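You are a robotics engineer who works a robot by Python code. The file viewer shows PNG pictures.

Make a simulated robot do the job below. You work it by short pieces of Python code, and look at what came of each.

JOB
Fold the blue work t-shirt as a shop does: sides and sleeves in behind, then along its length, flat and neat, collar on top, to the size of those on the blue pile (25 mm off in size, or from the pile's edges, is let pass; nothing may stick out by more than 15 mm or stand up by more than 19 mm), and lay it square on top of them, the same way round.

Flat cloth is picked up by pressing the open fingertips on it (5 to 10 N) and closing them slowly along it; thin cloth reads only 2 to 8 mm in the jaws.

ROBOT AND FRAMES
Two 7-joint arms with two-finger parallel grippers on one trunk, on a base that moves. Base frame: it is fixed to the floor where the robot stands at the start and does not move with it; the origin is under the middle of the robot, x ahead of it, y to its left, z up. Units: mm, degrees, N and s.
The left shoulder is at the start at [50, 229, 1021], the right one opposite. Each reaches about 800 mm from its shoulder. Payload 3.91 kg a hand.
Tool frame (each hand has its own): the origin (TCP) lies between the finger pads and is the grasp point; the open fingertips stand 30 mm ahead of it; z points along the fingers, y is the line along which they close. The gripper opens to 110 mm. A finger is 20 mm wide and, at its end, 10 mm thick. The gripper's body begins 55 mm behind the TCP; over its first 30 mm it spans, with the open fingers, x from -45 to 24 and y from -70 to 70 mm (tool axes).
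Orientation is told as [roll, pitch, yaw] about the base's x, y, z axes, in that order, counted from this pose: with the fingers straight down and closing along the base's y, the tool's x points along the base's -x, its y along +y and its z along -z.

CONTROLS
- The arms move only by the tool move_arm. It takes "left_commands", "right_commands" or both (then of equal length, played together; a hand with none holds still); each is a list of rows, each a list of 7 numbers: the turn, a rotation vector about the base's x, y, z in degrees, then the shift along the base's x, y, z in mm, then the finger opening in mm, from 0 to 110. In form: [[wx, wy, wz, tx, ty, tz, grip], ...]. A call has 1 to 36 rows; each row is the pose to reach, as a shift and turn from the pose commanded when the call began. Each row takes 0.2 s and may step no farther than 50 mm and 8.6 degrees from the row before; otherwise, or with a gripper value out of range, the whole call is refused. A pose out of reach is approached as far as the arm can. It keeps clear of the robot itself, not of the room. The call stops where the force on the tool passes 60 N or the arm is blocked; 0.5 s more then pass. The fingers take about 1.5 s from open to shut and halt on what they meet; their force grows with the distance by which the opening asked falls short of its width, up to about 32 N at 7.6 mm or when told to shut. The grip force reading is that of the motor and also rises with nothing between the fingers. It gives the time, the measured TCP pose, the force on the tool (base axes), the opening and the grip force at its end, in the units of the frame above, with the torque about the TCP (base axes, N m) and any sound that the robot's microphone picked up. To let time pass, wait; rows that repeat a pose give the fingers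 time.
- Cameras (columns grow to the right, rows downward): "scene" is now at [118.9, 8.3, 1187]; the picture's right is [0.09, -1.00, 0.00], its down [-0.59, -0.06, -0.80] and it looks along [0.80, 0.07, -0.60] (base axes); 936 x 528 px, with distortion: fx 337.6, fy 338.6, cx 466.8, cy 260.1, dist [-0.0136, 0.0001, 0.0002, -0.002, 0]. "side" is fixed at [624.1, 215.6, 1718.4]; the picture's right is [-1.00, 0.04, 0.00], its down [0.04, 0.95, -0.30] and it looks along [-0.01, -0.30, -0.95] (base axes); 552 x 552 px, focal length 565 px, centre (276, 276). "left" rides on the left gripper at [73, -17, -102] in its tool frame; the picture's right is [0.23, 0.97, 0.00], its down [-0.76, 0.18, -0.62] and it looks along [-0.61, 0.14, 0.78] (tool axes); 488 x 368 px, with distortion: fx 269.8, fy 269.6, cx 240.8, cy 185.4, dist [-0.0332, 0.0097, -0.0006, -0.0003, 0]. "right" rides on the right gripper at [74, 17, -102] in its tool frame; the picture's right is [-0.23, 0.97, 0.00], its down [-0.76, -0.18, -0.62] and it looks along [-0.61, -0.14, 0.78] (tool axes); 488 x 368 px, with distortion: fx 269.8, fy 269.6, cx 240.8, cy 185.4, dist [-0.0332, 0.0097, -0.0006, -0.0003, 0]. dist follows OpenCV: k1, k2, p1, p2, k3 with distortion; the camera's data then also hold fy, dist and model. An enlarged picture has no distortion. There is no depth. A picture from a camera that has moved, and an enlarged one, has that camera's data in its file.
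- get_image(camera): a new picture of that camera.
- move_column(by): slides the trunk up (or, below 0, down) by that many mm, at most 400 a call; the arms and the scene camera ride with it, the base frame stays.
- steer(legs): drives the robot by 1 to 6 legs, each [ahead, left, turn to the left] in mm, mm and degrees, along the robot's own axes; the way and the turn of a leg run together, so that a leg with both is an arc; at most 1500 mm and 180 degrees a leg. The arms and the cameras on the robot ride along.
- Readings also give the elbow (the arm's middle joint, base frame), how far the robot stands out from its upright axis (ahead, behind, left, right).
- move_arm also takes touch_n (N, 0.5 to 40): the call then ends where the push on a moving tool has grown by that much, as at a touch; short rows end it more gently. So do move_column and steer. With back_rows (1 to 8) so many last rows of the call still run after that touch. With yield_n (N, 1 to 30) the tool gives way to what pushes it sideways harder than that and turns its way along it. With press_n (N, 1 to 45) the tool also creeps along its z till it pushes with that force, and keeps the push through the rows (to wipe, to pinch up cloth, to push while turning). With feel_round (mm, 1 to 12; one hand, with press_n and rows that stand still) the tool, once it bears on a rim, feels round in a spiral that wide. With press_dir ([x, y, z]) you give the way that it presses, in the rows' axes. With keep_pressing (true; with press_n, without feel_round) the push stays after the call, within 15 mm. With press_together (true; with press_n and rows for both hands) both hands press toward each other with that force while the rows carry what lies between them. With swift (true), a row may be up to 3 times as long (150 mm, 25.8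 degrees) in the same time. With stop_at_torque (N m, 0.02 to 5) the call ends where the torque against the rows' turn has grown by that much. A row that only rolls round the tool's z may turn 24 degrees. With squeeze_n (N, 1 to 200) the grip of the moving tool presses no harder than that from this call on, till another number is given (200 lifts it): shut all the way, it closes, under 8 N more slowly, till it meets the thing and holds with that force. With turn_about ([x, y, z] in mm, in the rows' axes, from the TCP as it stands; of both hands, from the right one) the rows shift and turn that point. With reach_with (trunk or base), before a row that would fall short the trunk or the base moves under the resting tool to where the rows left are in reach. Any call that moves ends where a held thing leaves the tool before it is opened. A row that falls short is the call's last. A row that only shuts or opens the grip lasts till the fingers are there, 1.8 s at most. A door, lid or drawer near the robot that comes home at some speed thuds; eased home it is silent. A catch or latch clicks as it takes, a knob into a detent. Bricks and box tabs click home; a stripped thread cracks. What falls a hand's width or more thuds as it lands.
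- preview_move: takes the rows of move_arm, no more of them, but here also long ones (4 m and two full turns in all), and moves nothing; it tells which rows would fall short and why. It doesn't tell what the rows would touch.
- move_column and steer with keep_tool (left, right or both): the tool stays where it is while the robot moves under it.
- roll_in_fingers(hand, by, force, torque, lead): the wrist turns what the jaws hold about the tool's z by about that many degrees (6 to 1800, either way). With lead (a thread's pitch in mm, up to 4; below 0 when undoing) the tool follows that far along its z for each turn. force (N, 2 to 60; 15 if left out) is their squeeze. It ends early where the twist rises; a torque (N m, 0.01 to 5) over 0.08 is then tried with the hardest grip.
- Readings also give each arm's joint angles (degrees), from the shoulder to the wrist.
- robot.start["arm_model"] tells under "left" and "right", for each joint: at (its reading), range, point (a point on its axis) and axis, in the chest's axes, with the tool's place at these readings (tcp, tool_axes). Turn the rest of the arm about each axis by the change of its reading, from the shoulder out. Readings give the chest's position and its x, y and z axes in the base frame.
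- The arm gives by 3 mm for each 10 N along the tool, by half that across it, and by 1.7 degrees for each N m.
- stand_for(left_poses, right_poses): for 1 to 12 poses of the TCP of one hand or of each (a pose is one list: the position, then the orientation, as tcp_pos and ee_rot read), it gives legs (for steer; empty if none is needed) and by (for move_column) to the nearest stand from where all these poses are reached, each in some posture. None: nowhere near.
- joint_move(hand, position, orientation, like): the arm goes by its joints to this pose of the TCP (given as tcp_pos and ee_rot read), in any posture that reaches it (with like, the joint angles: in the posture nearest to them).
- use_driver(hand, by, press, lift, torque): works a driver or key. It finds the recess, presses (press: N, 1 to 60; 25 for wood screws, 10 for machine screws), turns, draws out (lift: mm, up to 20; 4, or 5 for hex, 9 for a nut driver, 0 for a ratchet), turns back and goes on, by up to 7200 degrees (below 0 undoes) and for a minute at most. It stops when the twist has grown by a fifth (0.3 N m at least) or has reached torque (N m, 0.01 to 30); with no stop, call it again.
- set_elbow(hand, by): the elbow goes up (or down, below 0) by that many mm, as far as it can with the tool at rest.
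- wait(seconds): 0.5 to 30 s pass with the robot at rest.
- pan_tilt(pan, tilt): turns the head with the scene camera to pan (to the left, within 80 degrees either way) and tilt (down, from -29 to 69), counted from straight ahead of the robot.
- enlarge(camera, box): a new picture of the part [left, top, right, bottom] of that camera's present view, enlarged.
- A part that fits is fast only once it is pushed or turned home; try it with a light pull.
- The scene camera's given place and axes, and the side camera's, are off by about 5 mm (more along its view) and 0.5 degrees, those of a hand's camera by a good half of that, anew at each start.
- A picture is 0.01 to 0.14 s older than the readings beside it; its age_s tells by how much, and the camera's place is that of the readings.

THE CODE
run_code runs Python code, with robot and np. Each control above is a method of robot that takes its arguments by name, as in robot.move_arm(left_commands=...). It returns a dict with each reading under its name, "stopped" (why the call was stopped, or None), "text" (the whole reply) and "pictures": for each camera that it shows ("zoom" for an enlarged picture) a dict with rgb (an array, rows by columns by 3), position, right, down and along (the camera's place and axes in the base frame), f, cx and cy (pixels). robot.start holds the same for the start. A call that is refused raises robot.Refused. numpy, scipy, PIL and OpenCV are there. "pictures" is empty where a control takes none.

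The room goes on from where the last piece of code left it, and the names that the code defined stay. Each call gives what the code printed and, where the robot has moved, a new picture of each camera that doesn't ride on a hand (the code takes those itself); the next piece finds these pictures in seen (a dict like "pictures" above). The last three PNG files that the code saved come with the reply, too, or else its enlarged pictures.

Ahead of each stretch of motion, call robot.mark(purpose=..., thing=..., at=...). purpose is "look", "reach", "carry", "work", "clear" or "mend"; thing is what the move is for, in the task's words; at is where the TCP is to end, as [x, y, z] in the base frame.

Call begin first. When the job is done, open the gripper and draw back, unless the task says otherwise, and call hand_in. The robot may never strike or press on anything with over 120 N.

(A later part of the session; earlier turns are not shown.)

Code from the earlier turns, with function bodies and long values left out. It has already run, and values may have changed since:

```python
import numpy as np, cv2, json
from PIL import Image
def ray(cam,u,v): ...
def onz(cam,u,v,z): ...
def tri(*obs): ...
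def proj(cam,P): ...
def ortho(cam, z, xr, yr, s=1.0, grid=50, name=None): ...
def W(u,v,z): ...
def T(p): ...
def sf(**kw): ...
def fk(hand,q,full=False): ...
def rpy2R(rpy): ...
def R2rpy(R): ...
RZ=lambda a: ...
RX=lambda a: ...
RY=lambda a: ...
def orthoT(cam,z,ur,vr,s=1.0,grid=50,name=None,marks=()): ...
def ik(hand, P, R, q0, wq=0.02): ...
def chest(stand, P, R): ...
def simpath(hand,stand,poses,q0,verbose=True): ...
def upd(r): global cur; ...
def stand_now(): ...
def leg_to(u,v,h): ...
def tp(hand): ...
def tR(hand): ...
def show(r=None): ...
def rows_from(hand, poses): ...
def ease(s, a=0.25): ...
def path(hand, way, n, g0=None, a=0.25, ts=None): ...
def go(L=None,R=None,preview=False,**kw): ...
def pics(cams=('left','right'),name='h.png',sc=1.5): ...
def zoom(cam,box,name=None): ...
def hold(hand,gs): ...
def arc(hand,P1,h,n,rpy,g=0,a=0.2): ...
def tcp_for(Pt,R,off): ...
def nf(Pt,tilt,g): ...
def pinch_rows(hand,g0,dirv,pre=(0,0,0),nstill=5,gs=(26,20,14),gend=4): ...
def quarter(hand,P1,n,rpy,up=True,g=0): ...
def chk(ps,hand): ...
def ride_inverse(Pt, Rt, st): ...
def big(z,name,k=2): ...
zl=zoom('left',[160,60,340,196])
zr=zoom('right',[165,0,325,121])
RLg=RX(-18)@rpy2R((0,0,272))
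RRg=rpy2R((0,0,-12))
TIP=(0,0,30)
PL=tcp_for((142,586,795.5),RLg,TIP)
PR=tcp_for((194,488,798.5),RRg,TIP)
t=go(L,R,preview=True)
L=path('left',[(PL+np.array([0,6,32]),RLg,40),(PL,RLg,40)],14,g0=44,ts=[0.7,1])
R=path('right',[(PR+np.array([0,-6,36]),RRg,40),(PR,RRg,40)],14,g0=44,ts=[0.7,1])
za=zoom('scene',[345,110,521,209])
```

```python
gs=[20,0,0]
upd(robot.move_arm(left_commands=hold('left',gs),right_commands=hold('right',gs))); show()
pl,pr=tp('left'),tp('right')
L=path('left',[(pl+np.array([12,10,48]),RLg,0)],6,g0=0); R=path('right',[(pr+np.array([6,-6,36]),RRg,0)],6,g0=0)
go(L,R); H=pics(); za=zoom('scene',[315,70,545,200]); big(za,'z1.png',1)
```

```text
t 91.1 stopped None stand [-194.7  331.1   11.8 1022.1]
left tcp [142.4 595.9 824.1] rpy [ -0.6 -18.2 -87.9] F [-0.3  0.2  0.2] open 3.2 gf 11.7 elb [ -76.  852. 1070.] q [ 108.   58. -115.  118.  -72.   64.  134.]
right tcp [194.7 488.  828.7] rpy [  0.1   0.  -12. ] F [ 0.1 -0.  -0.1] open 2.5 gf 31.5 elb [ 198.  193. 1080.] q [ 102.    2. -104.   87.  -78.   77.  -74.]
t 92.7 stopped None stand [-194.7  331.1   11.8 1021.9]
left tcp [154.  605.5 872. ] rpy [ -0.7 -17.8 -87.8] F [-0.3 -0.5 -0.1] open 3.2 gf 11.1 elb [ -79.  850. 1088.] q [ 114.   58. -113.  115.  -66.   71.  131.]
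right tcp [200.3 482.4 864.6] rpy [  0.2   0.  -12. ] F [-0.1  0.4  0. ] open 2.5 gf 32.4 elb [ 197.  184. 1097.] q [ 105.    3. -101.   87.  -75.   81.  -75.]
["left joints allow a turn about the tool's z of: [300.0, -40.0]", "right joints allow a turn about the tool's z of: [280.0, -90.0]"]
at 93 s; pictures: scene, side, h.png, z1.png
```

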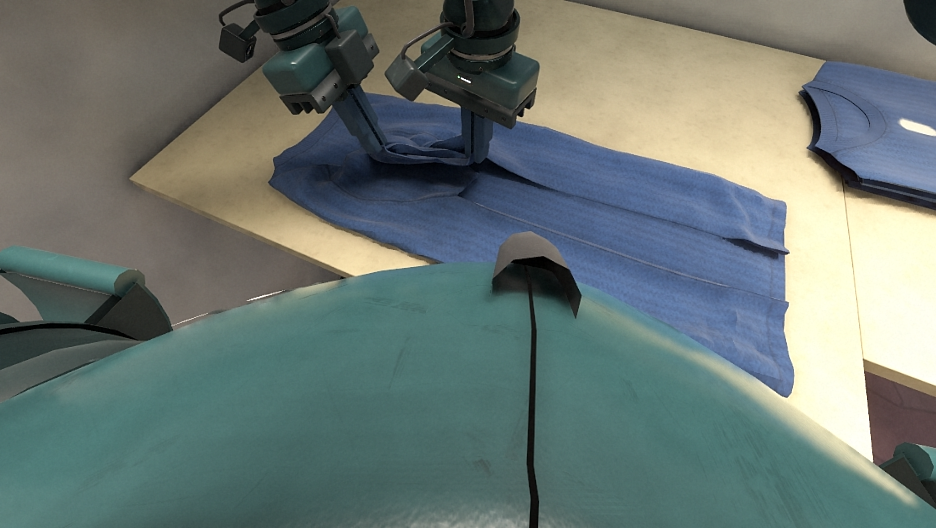

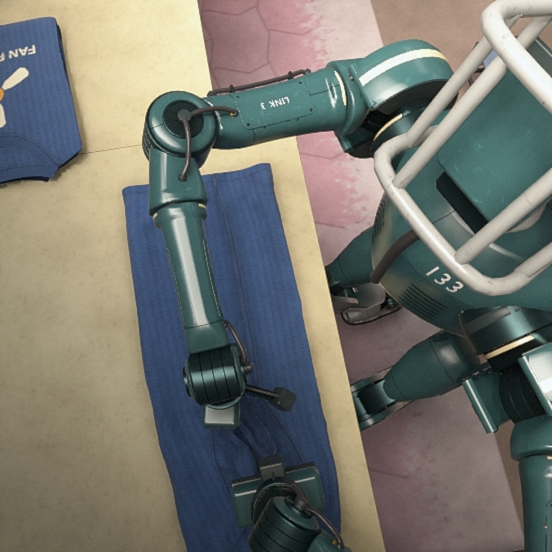

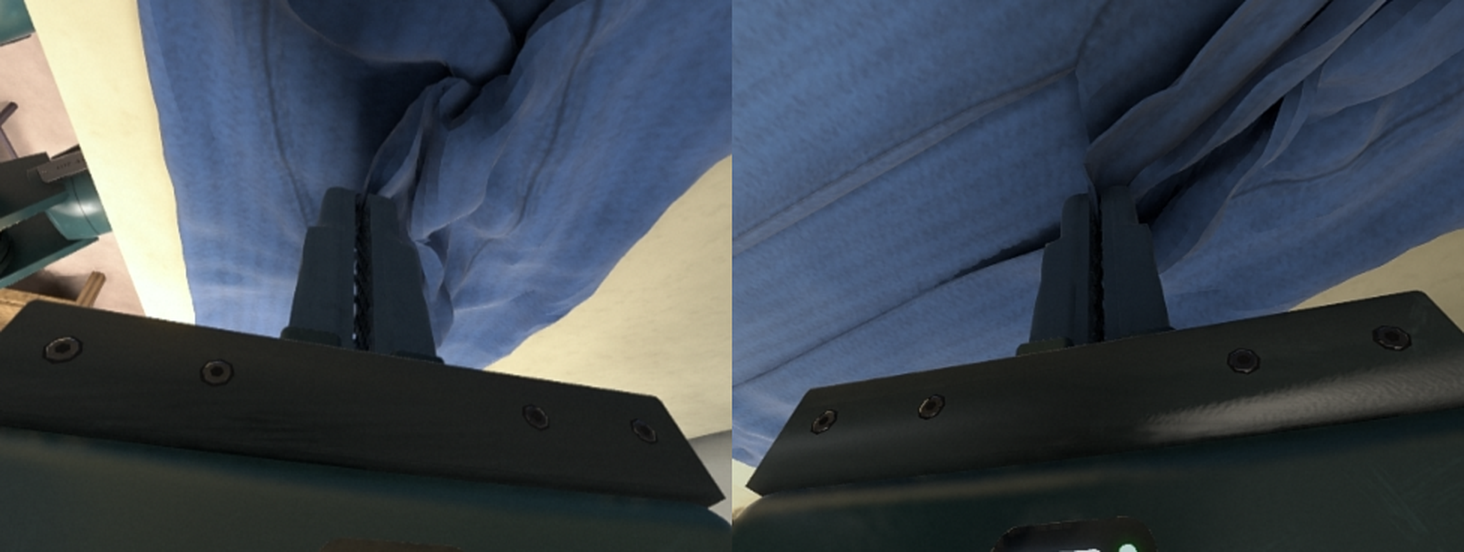

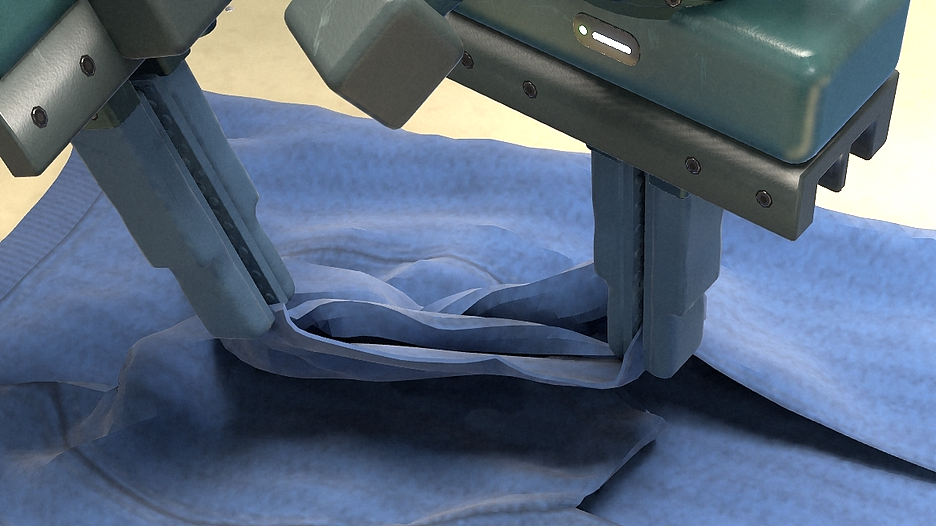

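```python
def tw(Pt,R0,tilt,g=0):
    R=RY(-tilt)@R0; return (tcp_for(Pt,R,TIP),R,g)
ZL,ZR=780,785
ts=[0.3,0.65,1.0]
L=path('left',[tw((205,596,ZL+165),RLg,5),tw((330,595,ZL+215),RLg,18),tw((448,594,ZL+186),RLg,30)],20,g0=0,ts=ts)
R=path('right',[tw((238,484,ZR+115),RRg,5),tw((325,485,ZR+148),RRg,18),tw((412,485,ZR+128),RRg,30)],20,g0=0,ts=ts)
print(chk(L,'left'),chk(R,'right'))
t=go(L,R,preview=True)
if 'every row' in t:
    robot.mark(purpose='mend',thing='far sleeve and fold of the blue t-shirt',at=list(W(110,594,828)))
    go(L,R); H=pics()
    sc=robot.get_image(camera='scene')['pictures']['scene']; za=zoom('scene',[260,0,600,191]); big(za,'z1.png',1)
```

```text
(np.float64(26.8), np.float64(2.5)) (np.float64(17.8), np.float64(2.5))
every row is in reach
t 97.0 stopped None stand [-194.7  331.1   11.8 1022.3]
left tcp [433.5 602.8 990.2] rpy [ 30.4 -16.6 -97.7] F [-1.2 -1.7 -1.2] open 3.2 gf 11.4 elb [  56.  736. 1105.] q [ 107.   25. -100.   55.  -66.   64.  103.]
right tcp [397.4 485.5 938.9] rpy [  6.5 -29.3 -14. ] F [0.  1.  0.2] open 2.5 gf 32.2 elb [ 183.  212. 1119.] q [ 109.   -2. -107.   60.  -94.   77.  -93.]
["left joints allow a turn about the tool's z of: [270.0, -70.0]", "right joints allow a turn about the tool's z of: [260.0, -70.0]"]
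at 97 s; pictures: scene, side, h.png, z1.png
```

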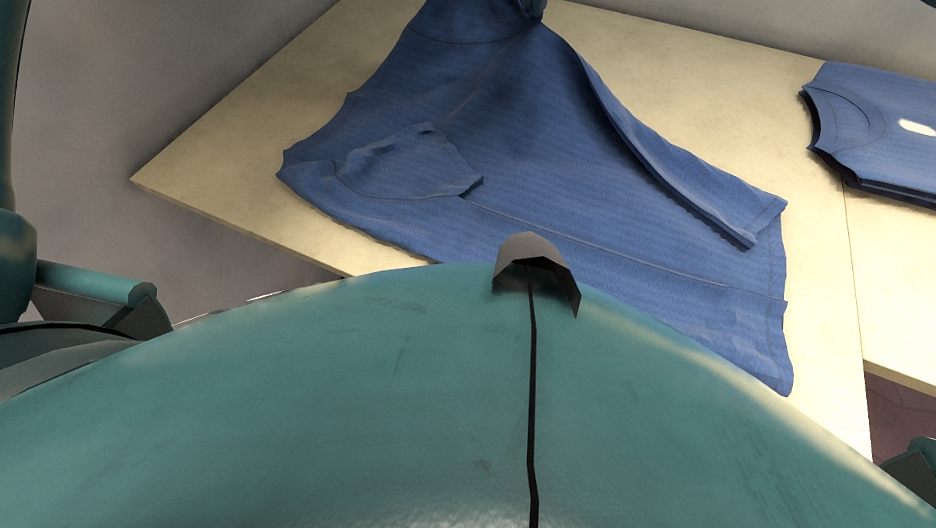

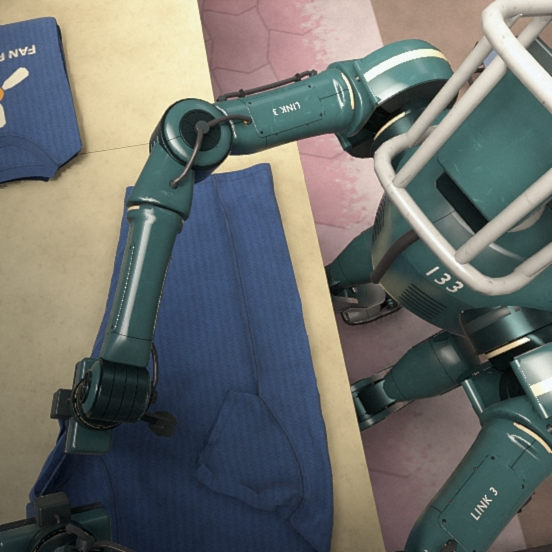

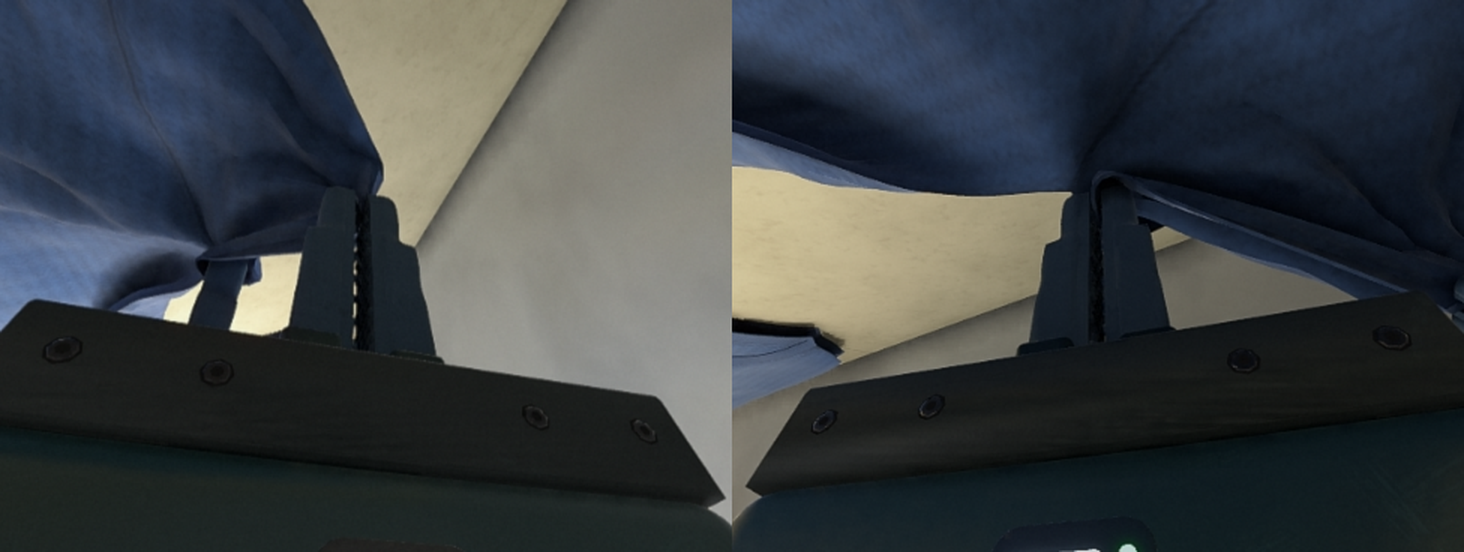

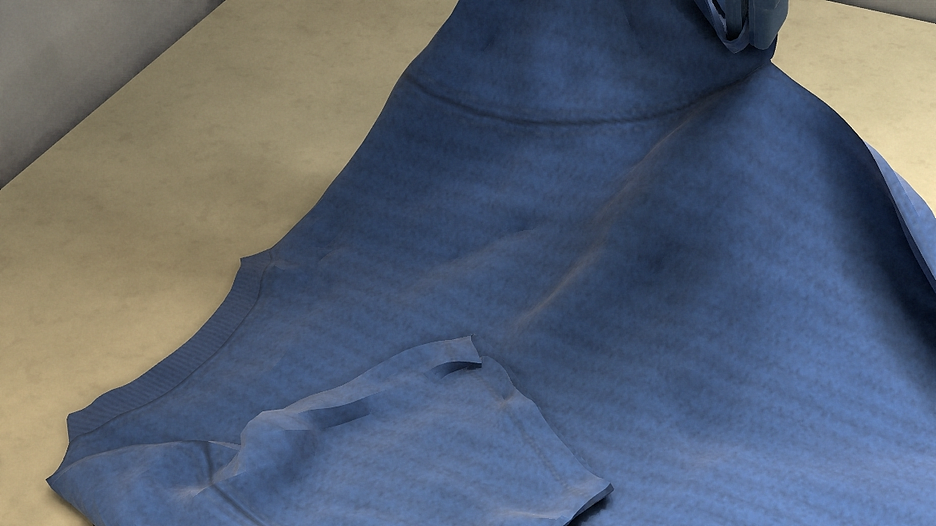

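```python
def tops(ur=(0,450),vr=(0,850),z=783,name='o1.png',s=1.3):
    sc=robot.get_image(camera='scene')['pictures']['scene']; sd=robot.get_image(camera='side')['pictures']['side']
    a=orthoT(sc,z,ur,vr,s,50); b=orthoT(sd,z,ur,vr,s,50)
    Image.fromarray(np.clip(np.vstack([a,b])*1.15,0,255).astype(np.uint8)).save(name); return sc,sd
sc,sd=tops()
zl=zoom('left',[60,80,300,261]); big(zl,'z2.png')
```

```text
at 97 s; pictures: o1.png, z2.png
```

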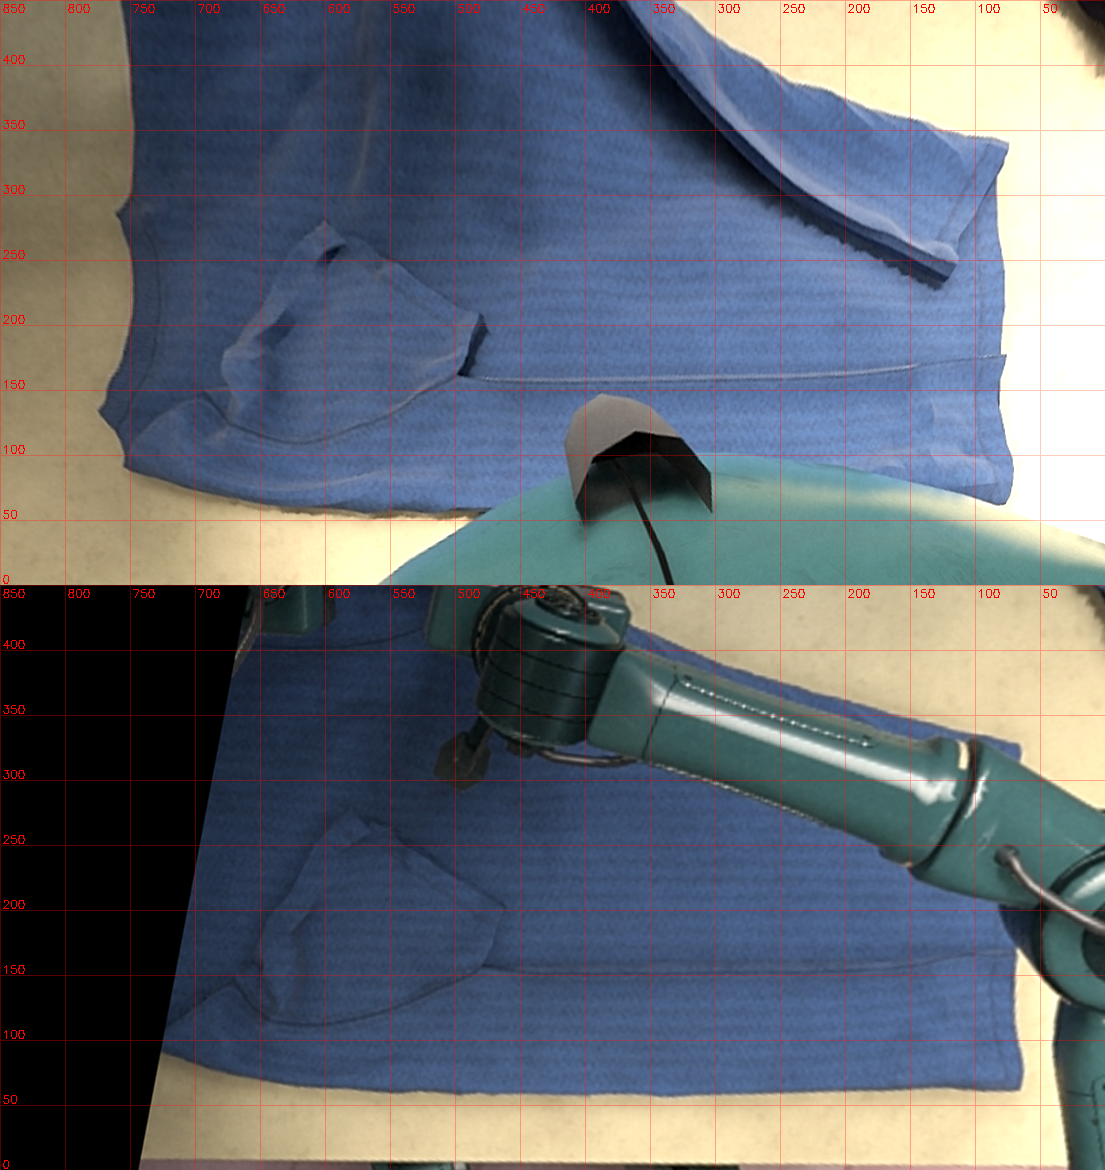

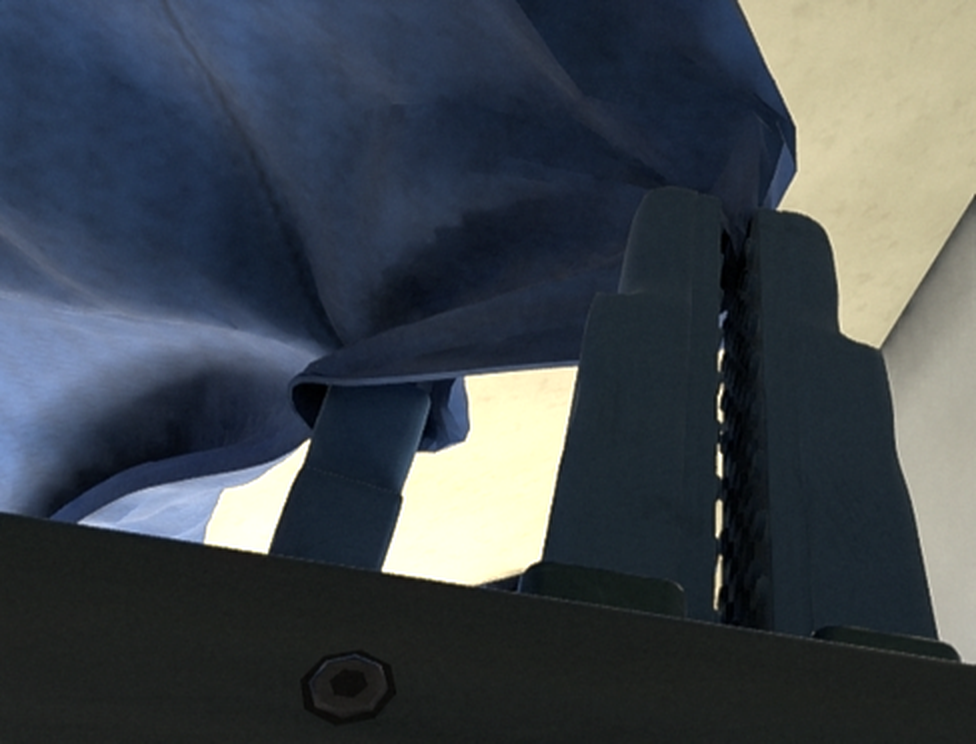

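```python
ts=[0.3,0.62,0.85,1.0]
L=path('left',[tw((350,594,ZL+195),RLg,20),tw((235,594,ZL+165),RLg,8),tw((160,594,ZL+85),RLg,2),tw((135,594,ZL+26),RLg,0)],22,g0=0,ts=ts)
R=path('right',[tw((345,487,ZR+128),RRg,20),tw((268,487,ZR+108),RRg,8),tw((222,487,ZR+58),RRg,2),tw((206,487,ZR+24),RRg,0)],22,g0=0,ts=ts)
print(chk(L,'left'),chk(R,'right'), [round(np.linalg.norm((a[0]+a[1]@np.array(TIP))-(b[0]+b[1]@np.array(TIP)))) for a,b in zip(L,R)])
t=go(L,R,preview=True)
if 'every row' in t:
    go(L,R); H=pics(); sc,sd=tops()
    za=zoom('scene',[260,50,600,241]); big(za,'z1.png',1)
```

```text
(np.float64(31.1), np.float64(2.3)) (np.float64(18.9), np.float64(2.3)) [125, 125, 125, 125, 125, 124, 124, 124, 123, 123, 123, 123, 123, 124, 124, 125, 126, 127, 127, 128, 128, 128]
every row is in reach
t 102.2 stopped None stand [-194.7  331.1   11.8 1021.5]
left tcp [135.4 603.4 835. ] rpy [ -0.2 -17.7 -87.9] F [ 0.3 -0.5  0.2] open 3.2 gf 11.1 elb [ -87.  856. 1074.] q [ 111.   60. -116.  120.  -72.   66.  133.]
right tcp [205.2 486.6 839. ] rpy [  0.   -0.2 -12. ] F [-0.4  0.6 -0.1] open 2.5 gf 31.4 elb [ 199.  190. 1080.] q [ 102.    2. -102.   85.  -77.   79.  -75.]
["left joints allow a turn about the tool's z of: [300.0, -40.0]", "right joints allow a turn about the tool's z of: [270.0, -90.0]"]
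at 102 s; pictures: scene, side, h.png, o1.png, z1.png
```

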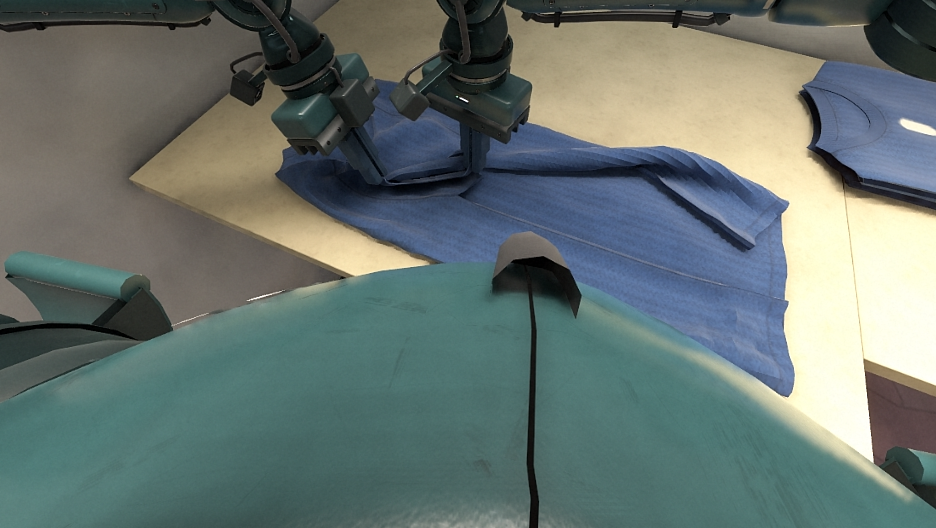

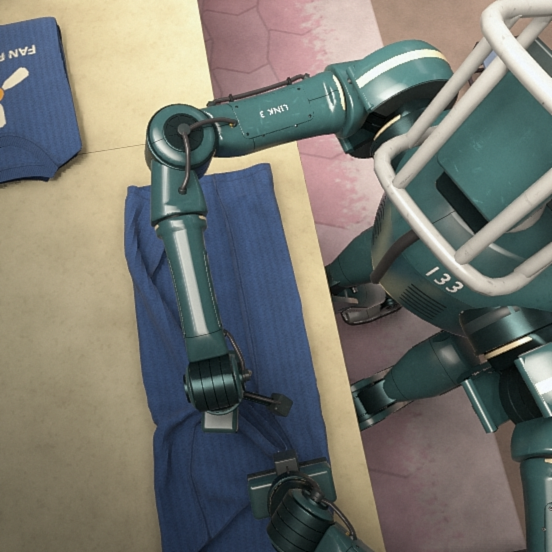

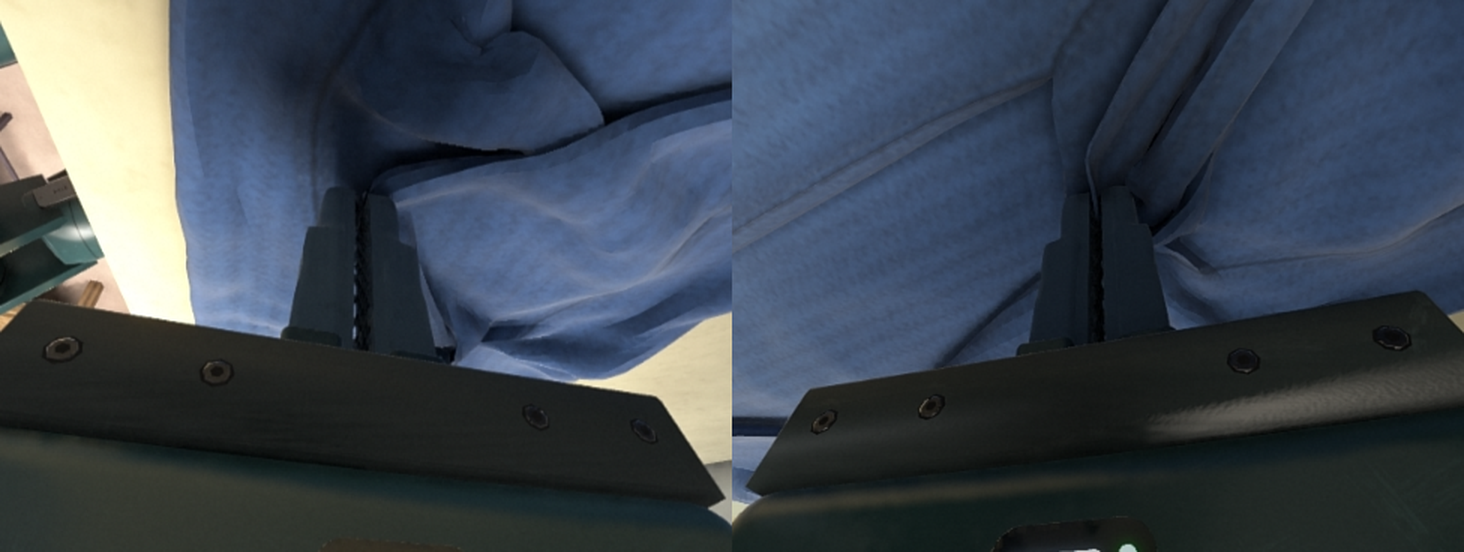

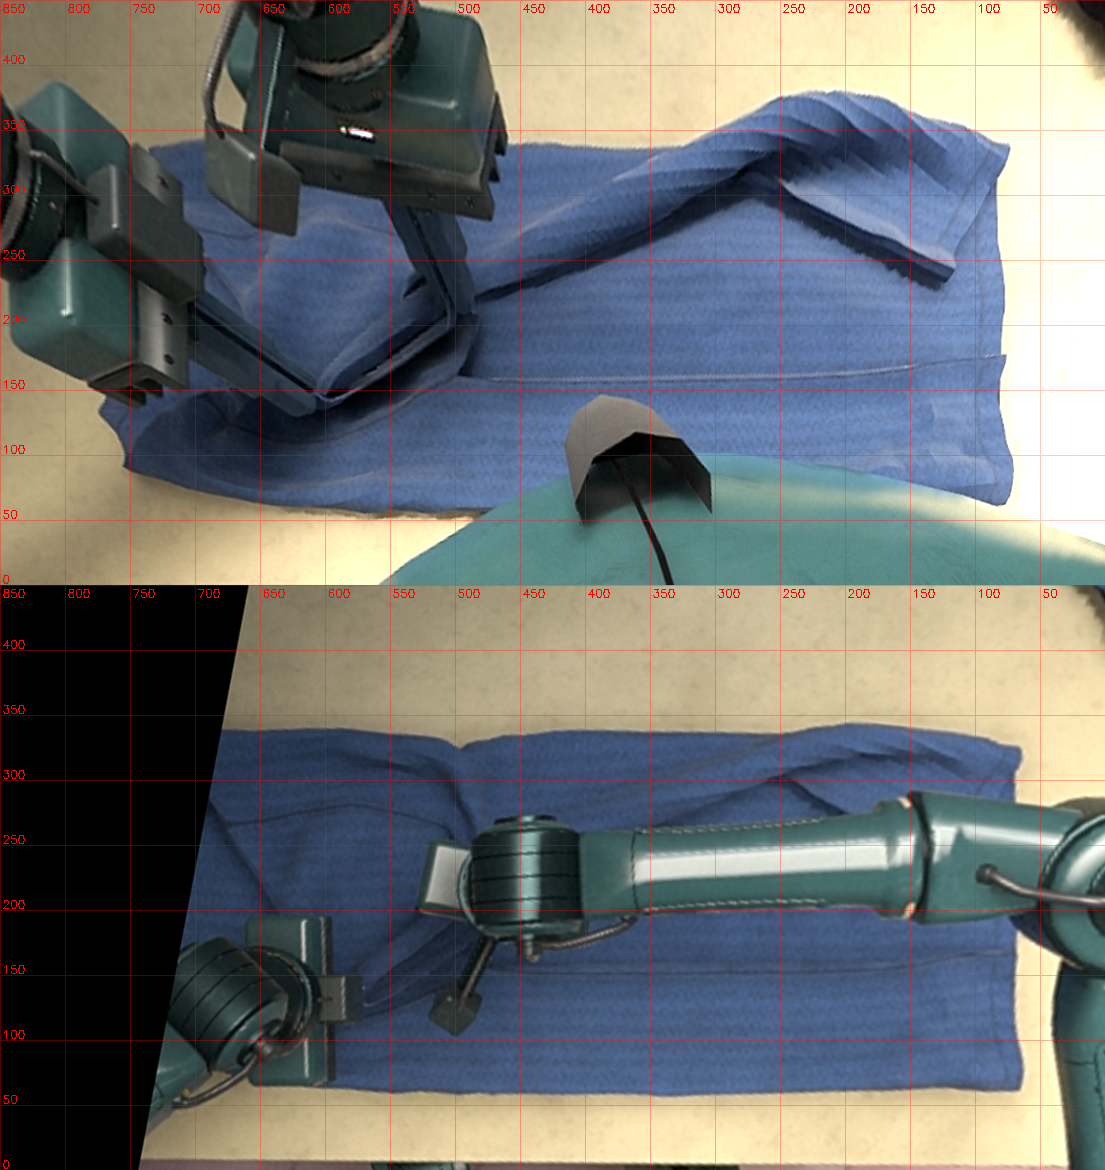

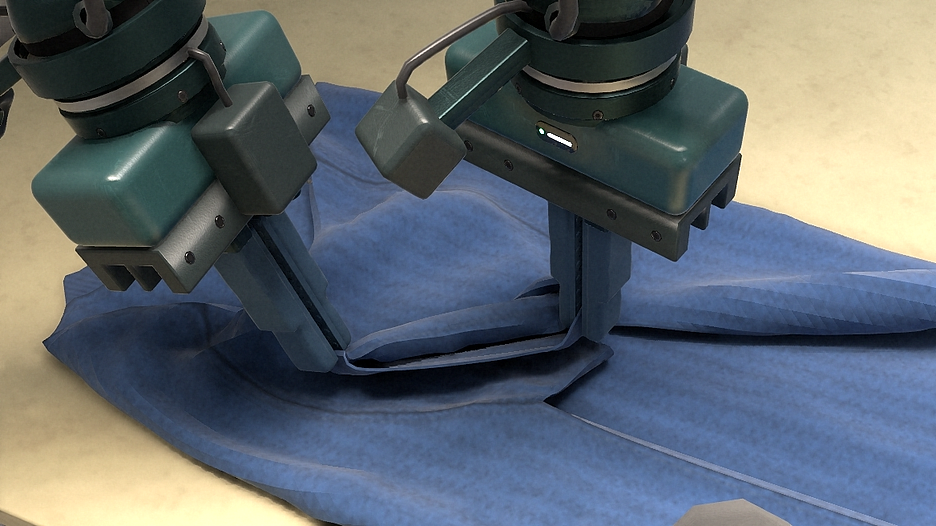

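```python
L=[tw((130,595,ZL+24),RLg,0),tw((124,595,ZL+21),RLg,0),tw((121,595,ZL+19),RLg,0),tw((115,595,ZL+19),RLg,0,14),tw((108,595,ZL+19),RLg,0,26),tw((96,595,ZL+21),RLg,0,26),tw((88,596,ZL+28),RLg,0,26),tw((88,598,ZL+48),RLg,0,26),tw((94,600,ZL+75),RLg,0,26),tw((100,602,ZL+95),RLg,0,26),tw((104,603,ZL+105),RLg,0,26)]
R=[tw((204,487,ZR+21),RRg,0),tw((202,488,ZR+18),RRg,0),tw((201,488,ZR+16),RRg,0),tw((200,483,ZR+16),RRg,0,14),tw((199,477,ZR+16),RRg,0,26),tw((196,466,ZR+16),RRg,0,26),tw((194,452,ZR+18),RRg,0,26),tw((195,438,ZR+32),RRg,0,26),tw((200,415,ZR+58),RRg,0,26),tw((206,390,ZR+80),RRg,0,26),tw((210,372,ZR+90),RRg,0,26)]
print(chk(L,'left'),chk(R,'right'))
t=go(L,R,preview=True)
if 'every row' in t:
    robot.mark(purpose='clear',thing='far sleeve of the blue t-shirt',at=list(W(104,610,914)))
    go(L,R); H=pics(); sc,sd=tops()
    za=zoom('scene',[260,60,540,218]); big(za,'z1.png',1)
```

```text
(np.float64(27.7), np.float64(0.5)) (np.float64(35.1), np.float64(0.2))
every row is in reach
t 104.9 stopped None stand [-194.7  331.1   11.8 1021.9]
left tcp [103.5 612.4 914.1] rpy [ -0.7 -18.1 -87.7] F [-0.4 -0.   0.2] open 25.5 gf 0.1 elb [-126.  865. 1090.] q [ 121.   66. -111.  124.  -62.   78.  134.]
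right tcp [210.1 371.3 905.1] rpy [  0.3   0.3 -11.8] F [ 0.1  0.1 -0.3] open 25.6 gf 0.0 elb [ 192.   71. 1119.] q [ 110.   24. -100.  105.  -72.   84.  -78.]
["left joints allow a turn about the tool's z of: [310.0, -40.0]", "right joints allow a turn about the tool's z of: [280.0, -90.0]"]
at 105 s; pictures: scene, side, h.png, o1.png, z1.png
```

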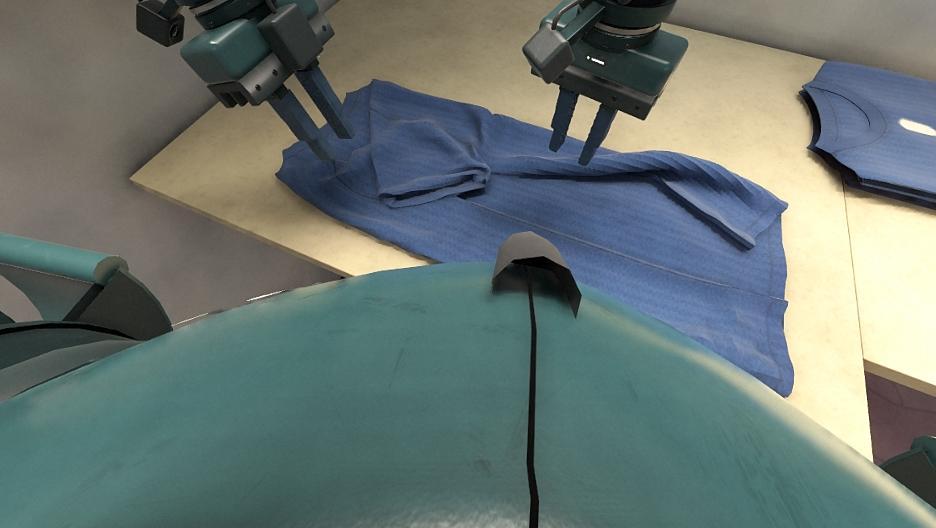

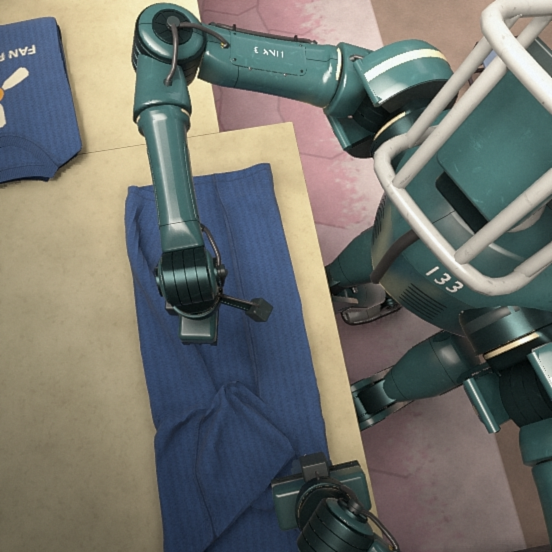

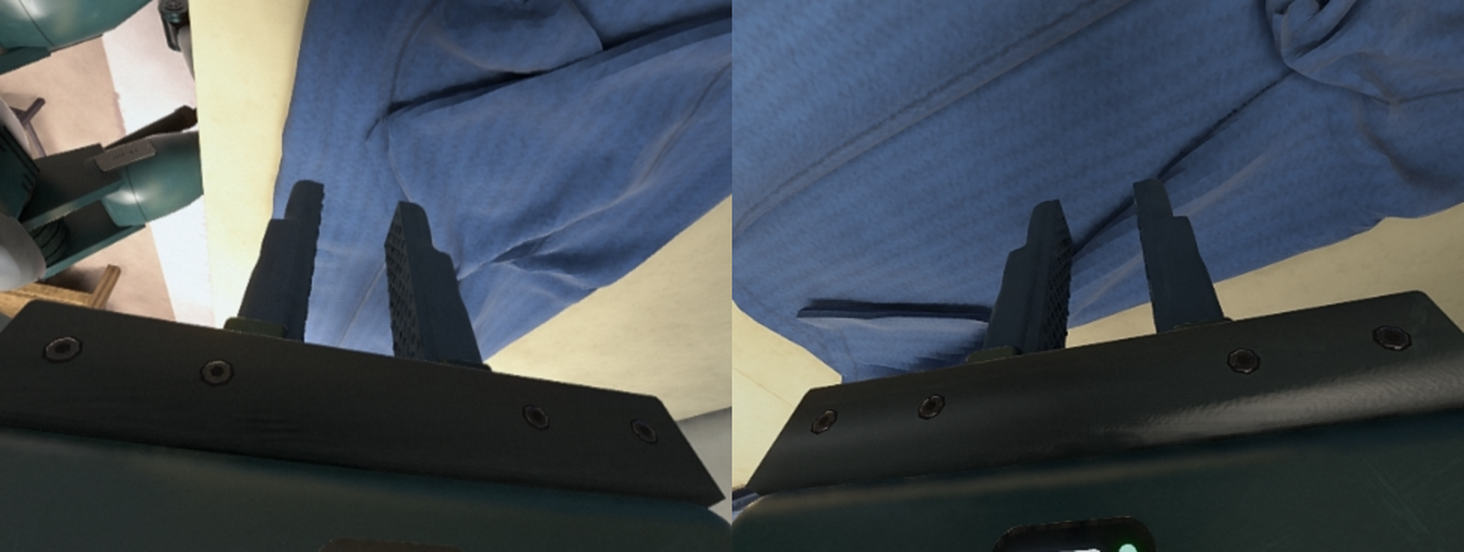

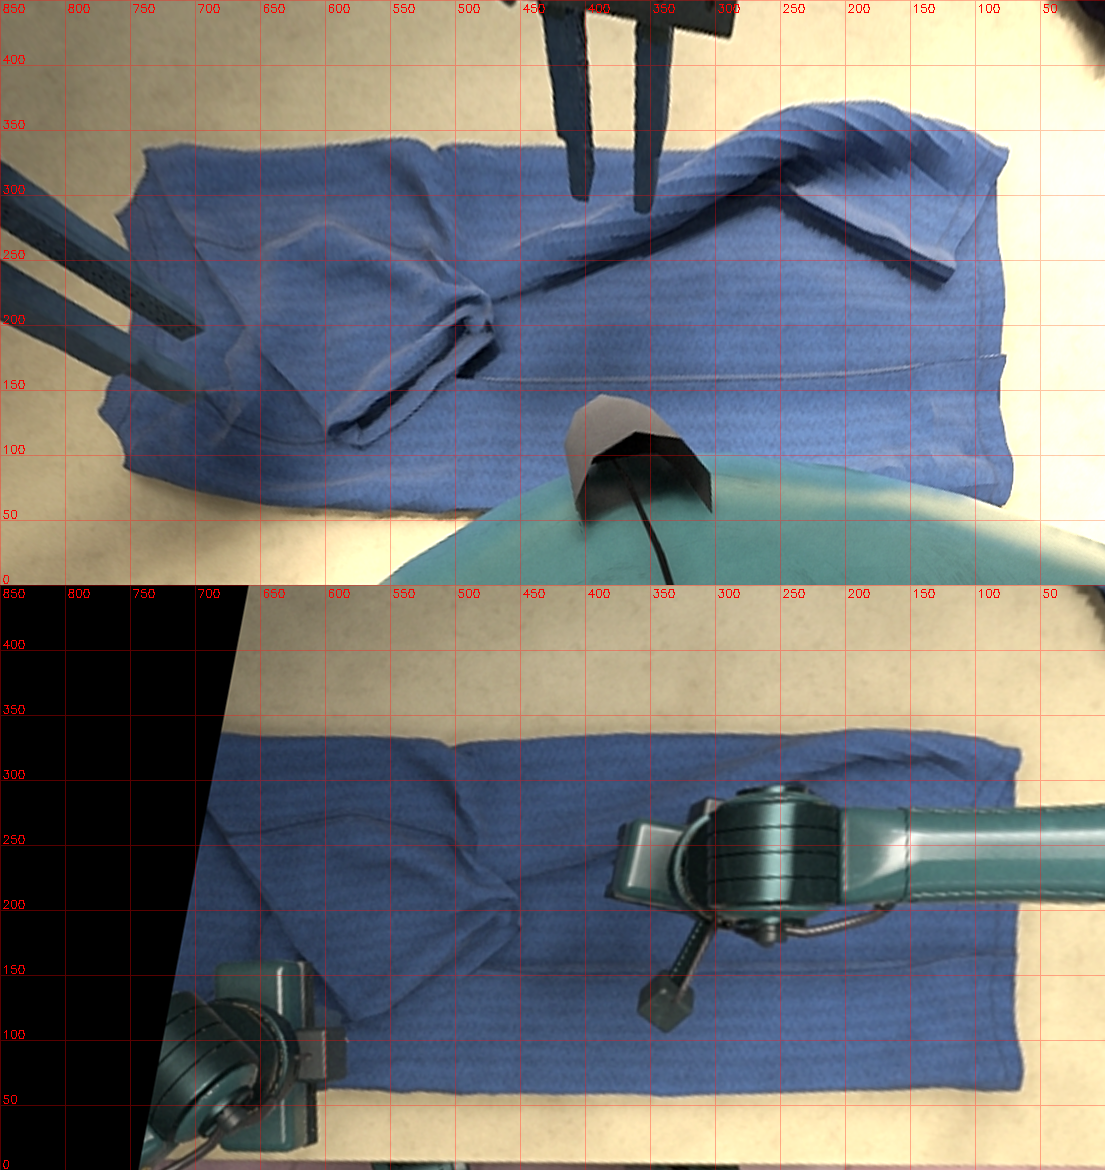

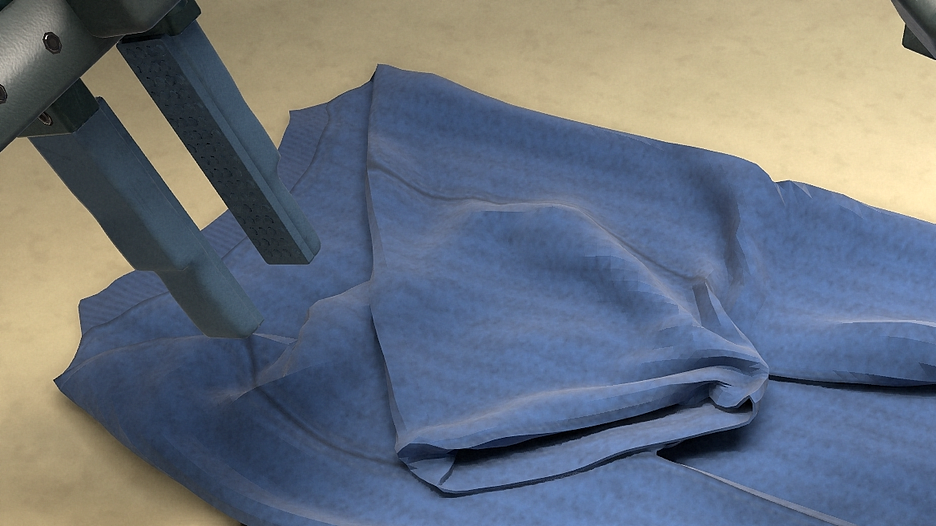

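```python
L=path('left',[((220,670,890),(0,0,235),20),((298,705,838),(0,0,200),14)],16,g0=26,ts=[0.55,1])
R=path('right',[((245,220,895),(0,0,-8),20),((266,142,848),(0,0,-5),14)],16,g0=26,ts=[0.6,1])
print(chk(L,'left'),chk(R,'right'))
t=go(L,R,preview=True)
if 'every row' in t:
    robot.mark(purpose='mend',thing='buckled far flap of the blue t-shirt',at=list(W(252,100,820)))
    go(L,R); H=pics()
    a=orthoT(H['left'],786,(200,400),(620,820),2.5,20,marks=[(298,705)])
    b=orthoT(H['right'],791,(170,370),(40,240),2.5,20,marks=[(266,142)])
    Image.fromarray(np.clip(np.hstack([a,b])*1.3,0,255).astype(np.uint8)).save('o1.png')
    za=zoom('scene',[640,130,820,280]); big(za,'z1.png',1)
```

```text
(np.float64(20.5), np.float64(6.5)) (np.float64(22.4), np.float64(0.6))
every row is in reach
t 108.4 stopped None stand [-194.7  331.1   11.8 1021.8]
left tcp [298.5 705.  837.3] rpy [   0.     0.2 -160.3] F [-0.4 -0.1 -0.3] open 13.5 gf 0.1 elb [  14.  795. 1070.] q [ 103.   39. -110.   75.  -77.   81.   41.]
right tcp [266.6 142.4 847.5] rpy [-0.1  0.2 -4.9] F [-0.1  0.  -0.1] open 15.2 gf 0.1 elb [ 106. -110. 1063.] q [ 107.   63. -108.  114.  -84.   85. -114.]
["left joints allow a turn about the tool's z of: [210.0, -130.0]", "right joints allow a turn about the tool's z of: [280.0, -50.0]"]
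at 108 s; pictures: scene, side, h.png, o1.png, z1.png
```

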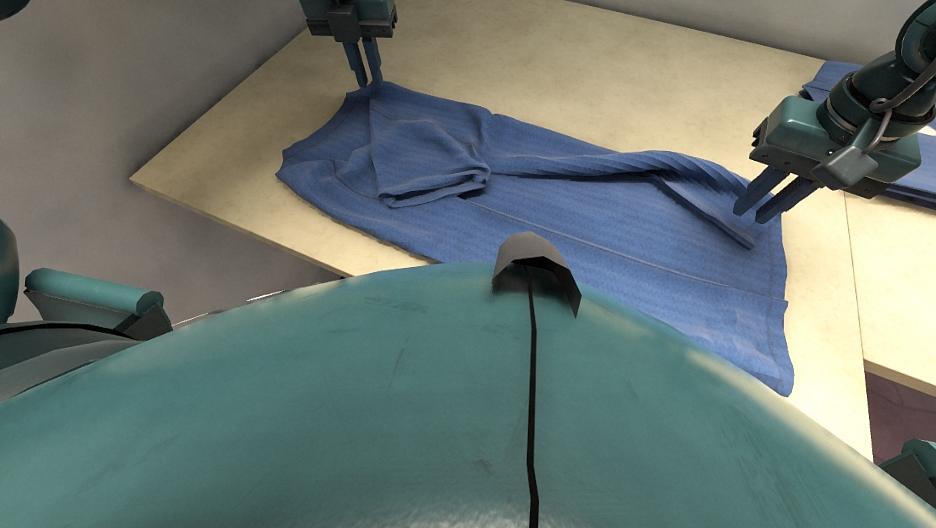

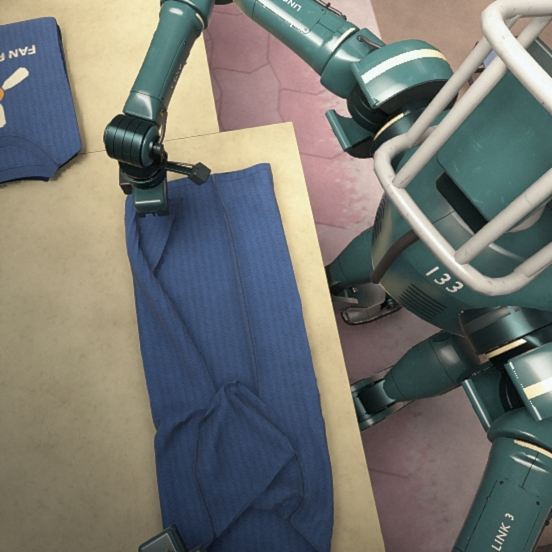

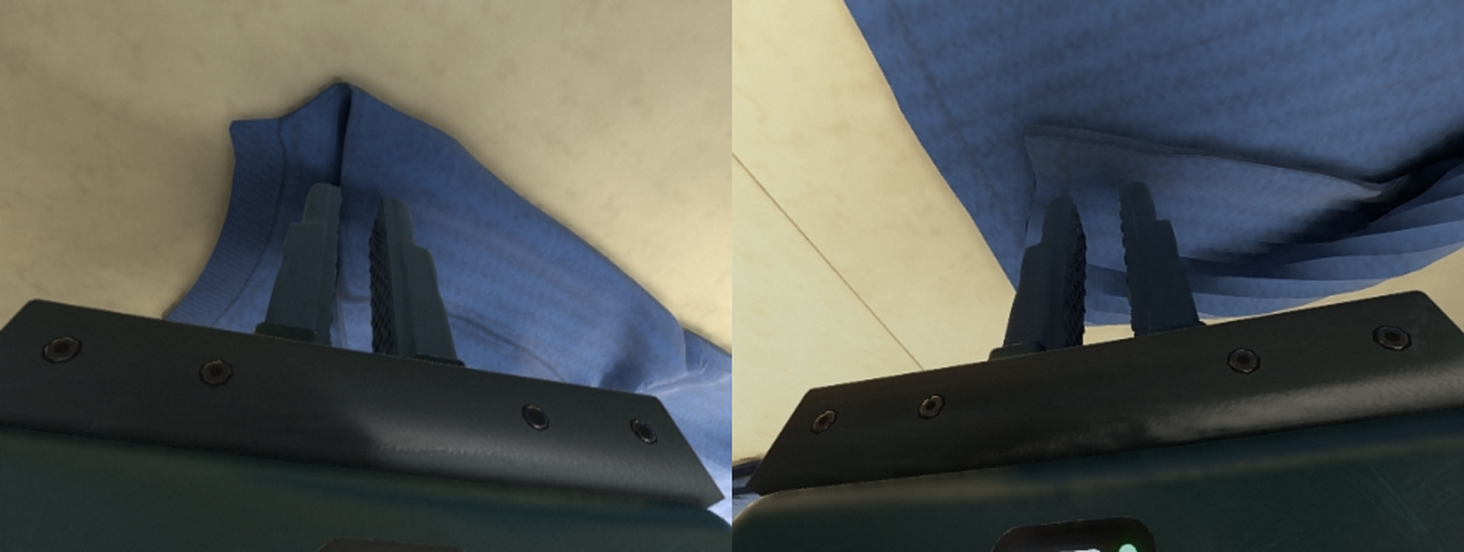

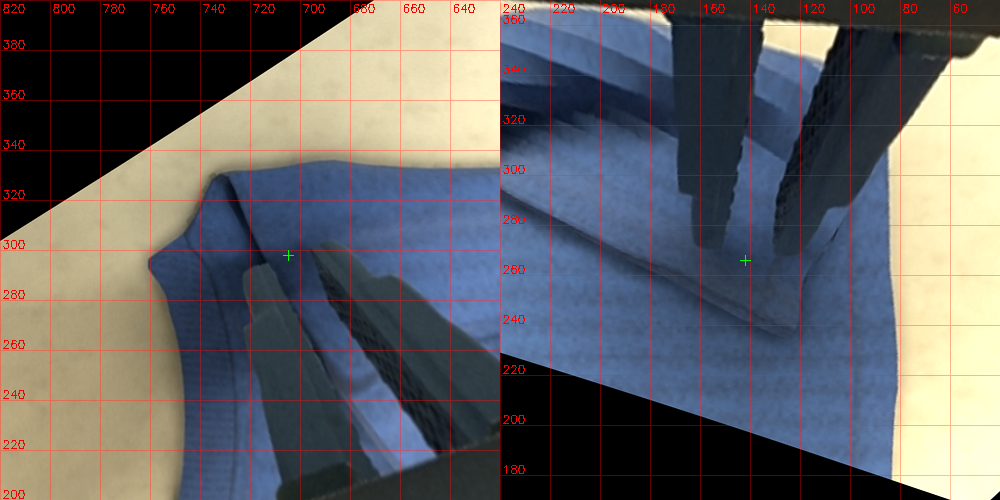

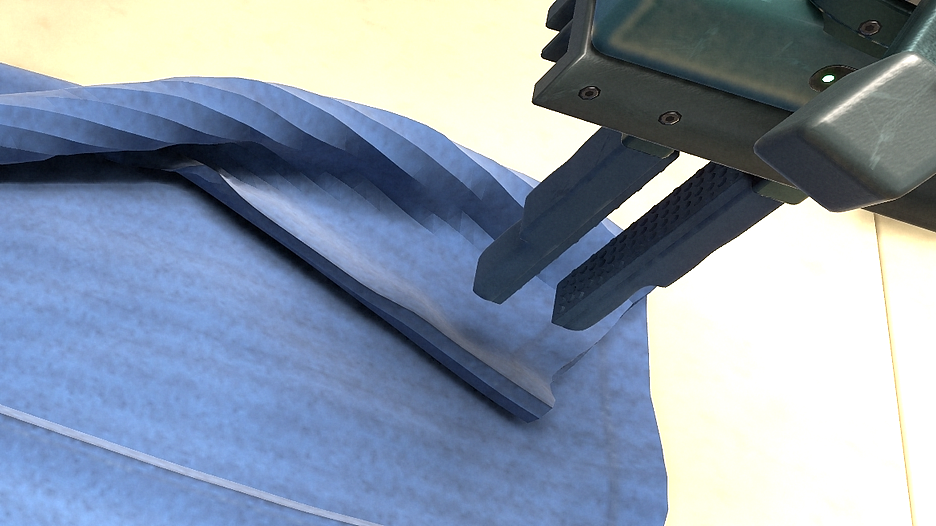

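```python
go(path('left',[((301,702,820),(0,0,200),14)],3,g0=14),path('right',[((261,143,824),(0,0,-7),14)],3,g0=14))
pl,pr=tp('left'),tp('right'); rl,rr=tR('left'),tR('right')
s=np.r_[np.zeros(4),ease(np.arange(1,9)/8)]
R=[(pr+np.array([-18,-36,0])*x,RZ(15*x)@rr,14) for x in s]
L=[(pl+np.array([-14,16,0])*x,RZ(5*x)@rl,14) for x in s]
go(L,R,press_n=3); H=pics(); sc,sd=tops()
```

```text
t 109.6 stopped None stand [-194.7  331.1   11.8 1021.8]
left tcp [300.7 702.  819.7] rpy [   0.1   -0.2 -159.7] F [-0.3  0.1  0.2] open 13.5 gf 0.0 elb [  19.  793. 1062.] q [ 101.   38. -111.   74.  -78.   79.   42.]
right tcp [261.1 143.2 823.9] rpy [ 0.  -0.1 -7.3] F [0.  0.1 0.2] open 12.2 gf 0.0 elb [ 106. -111. 1054.] q [ 105.   64. -109.  115.  -87.   82. -110.]
["left joints allow a turn about the tool's z of: [210.0, -130.0]", "right joints allow a turn about the tool's z of: [280.0, -60.0]"]
t 112.6 stopped None stand [-194.7  331.1   11.8 1021.8]
left tcp [286.4 718.2 812.3] rpy [   0.4    0.1 -155.1] F [ 0.5 -1.9  3.7] open 13.7 gf 0.8 elb [   3.  806. 1060.] q [ 101.   42. -111.   77.  -79.   78.   46.]
right tcp [242.8 107.1 817.7] rpy [ 0.2 -0.5  8. ] F [1.  1.3 2.6] open 12.2 gf 0.5 elb [  72. -139. 1044.] q [ 104.   72. -109.  120.  -89.   83. -129.]
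["left joints allow a turn about the tool's z of: [210.0, -130.0]", "right joints allow a turn about the tool's z of: [300.0, -40.0]"]
at 113 s; pictures: scene, side, h.png, o1.png
```

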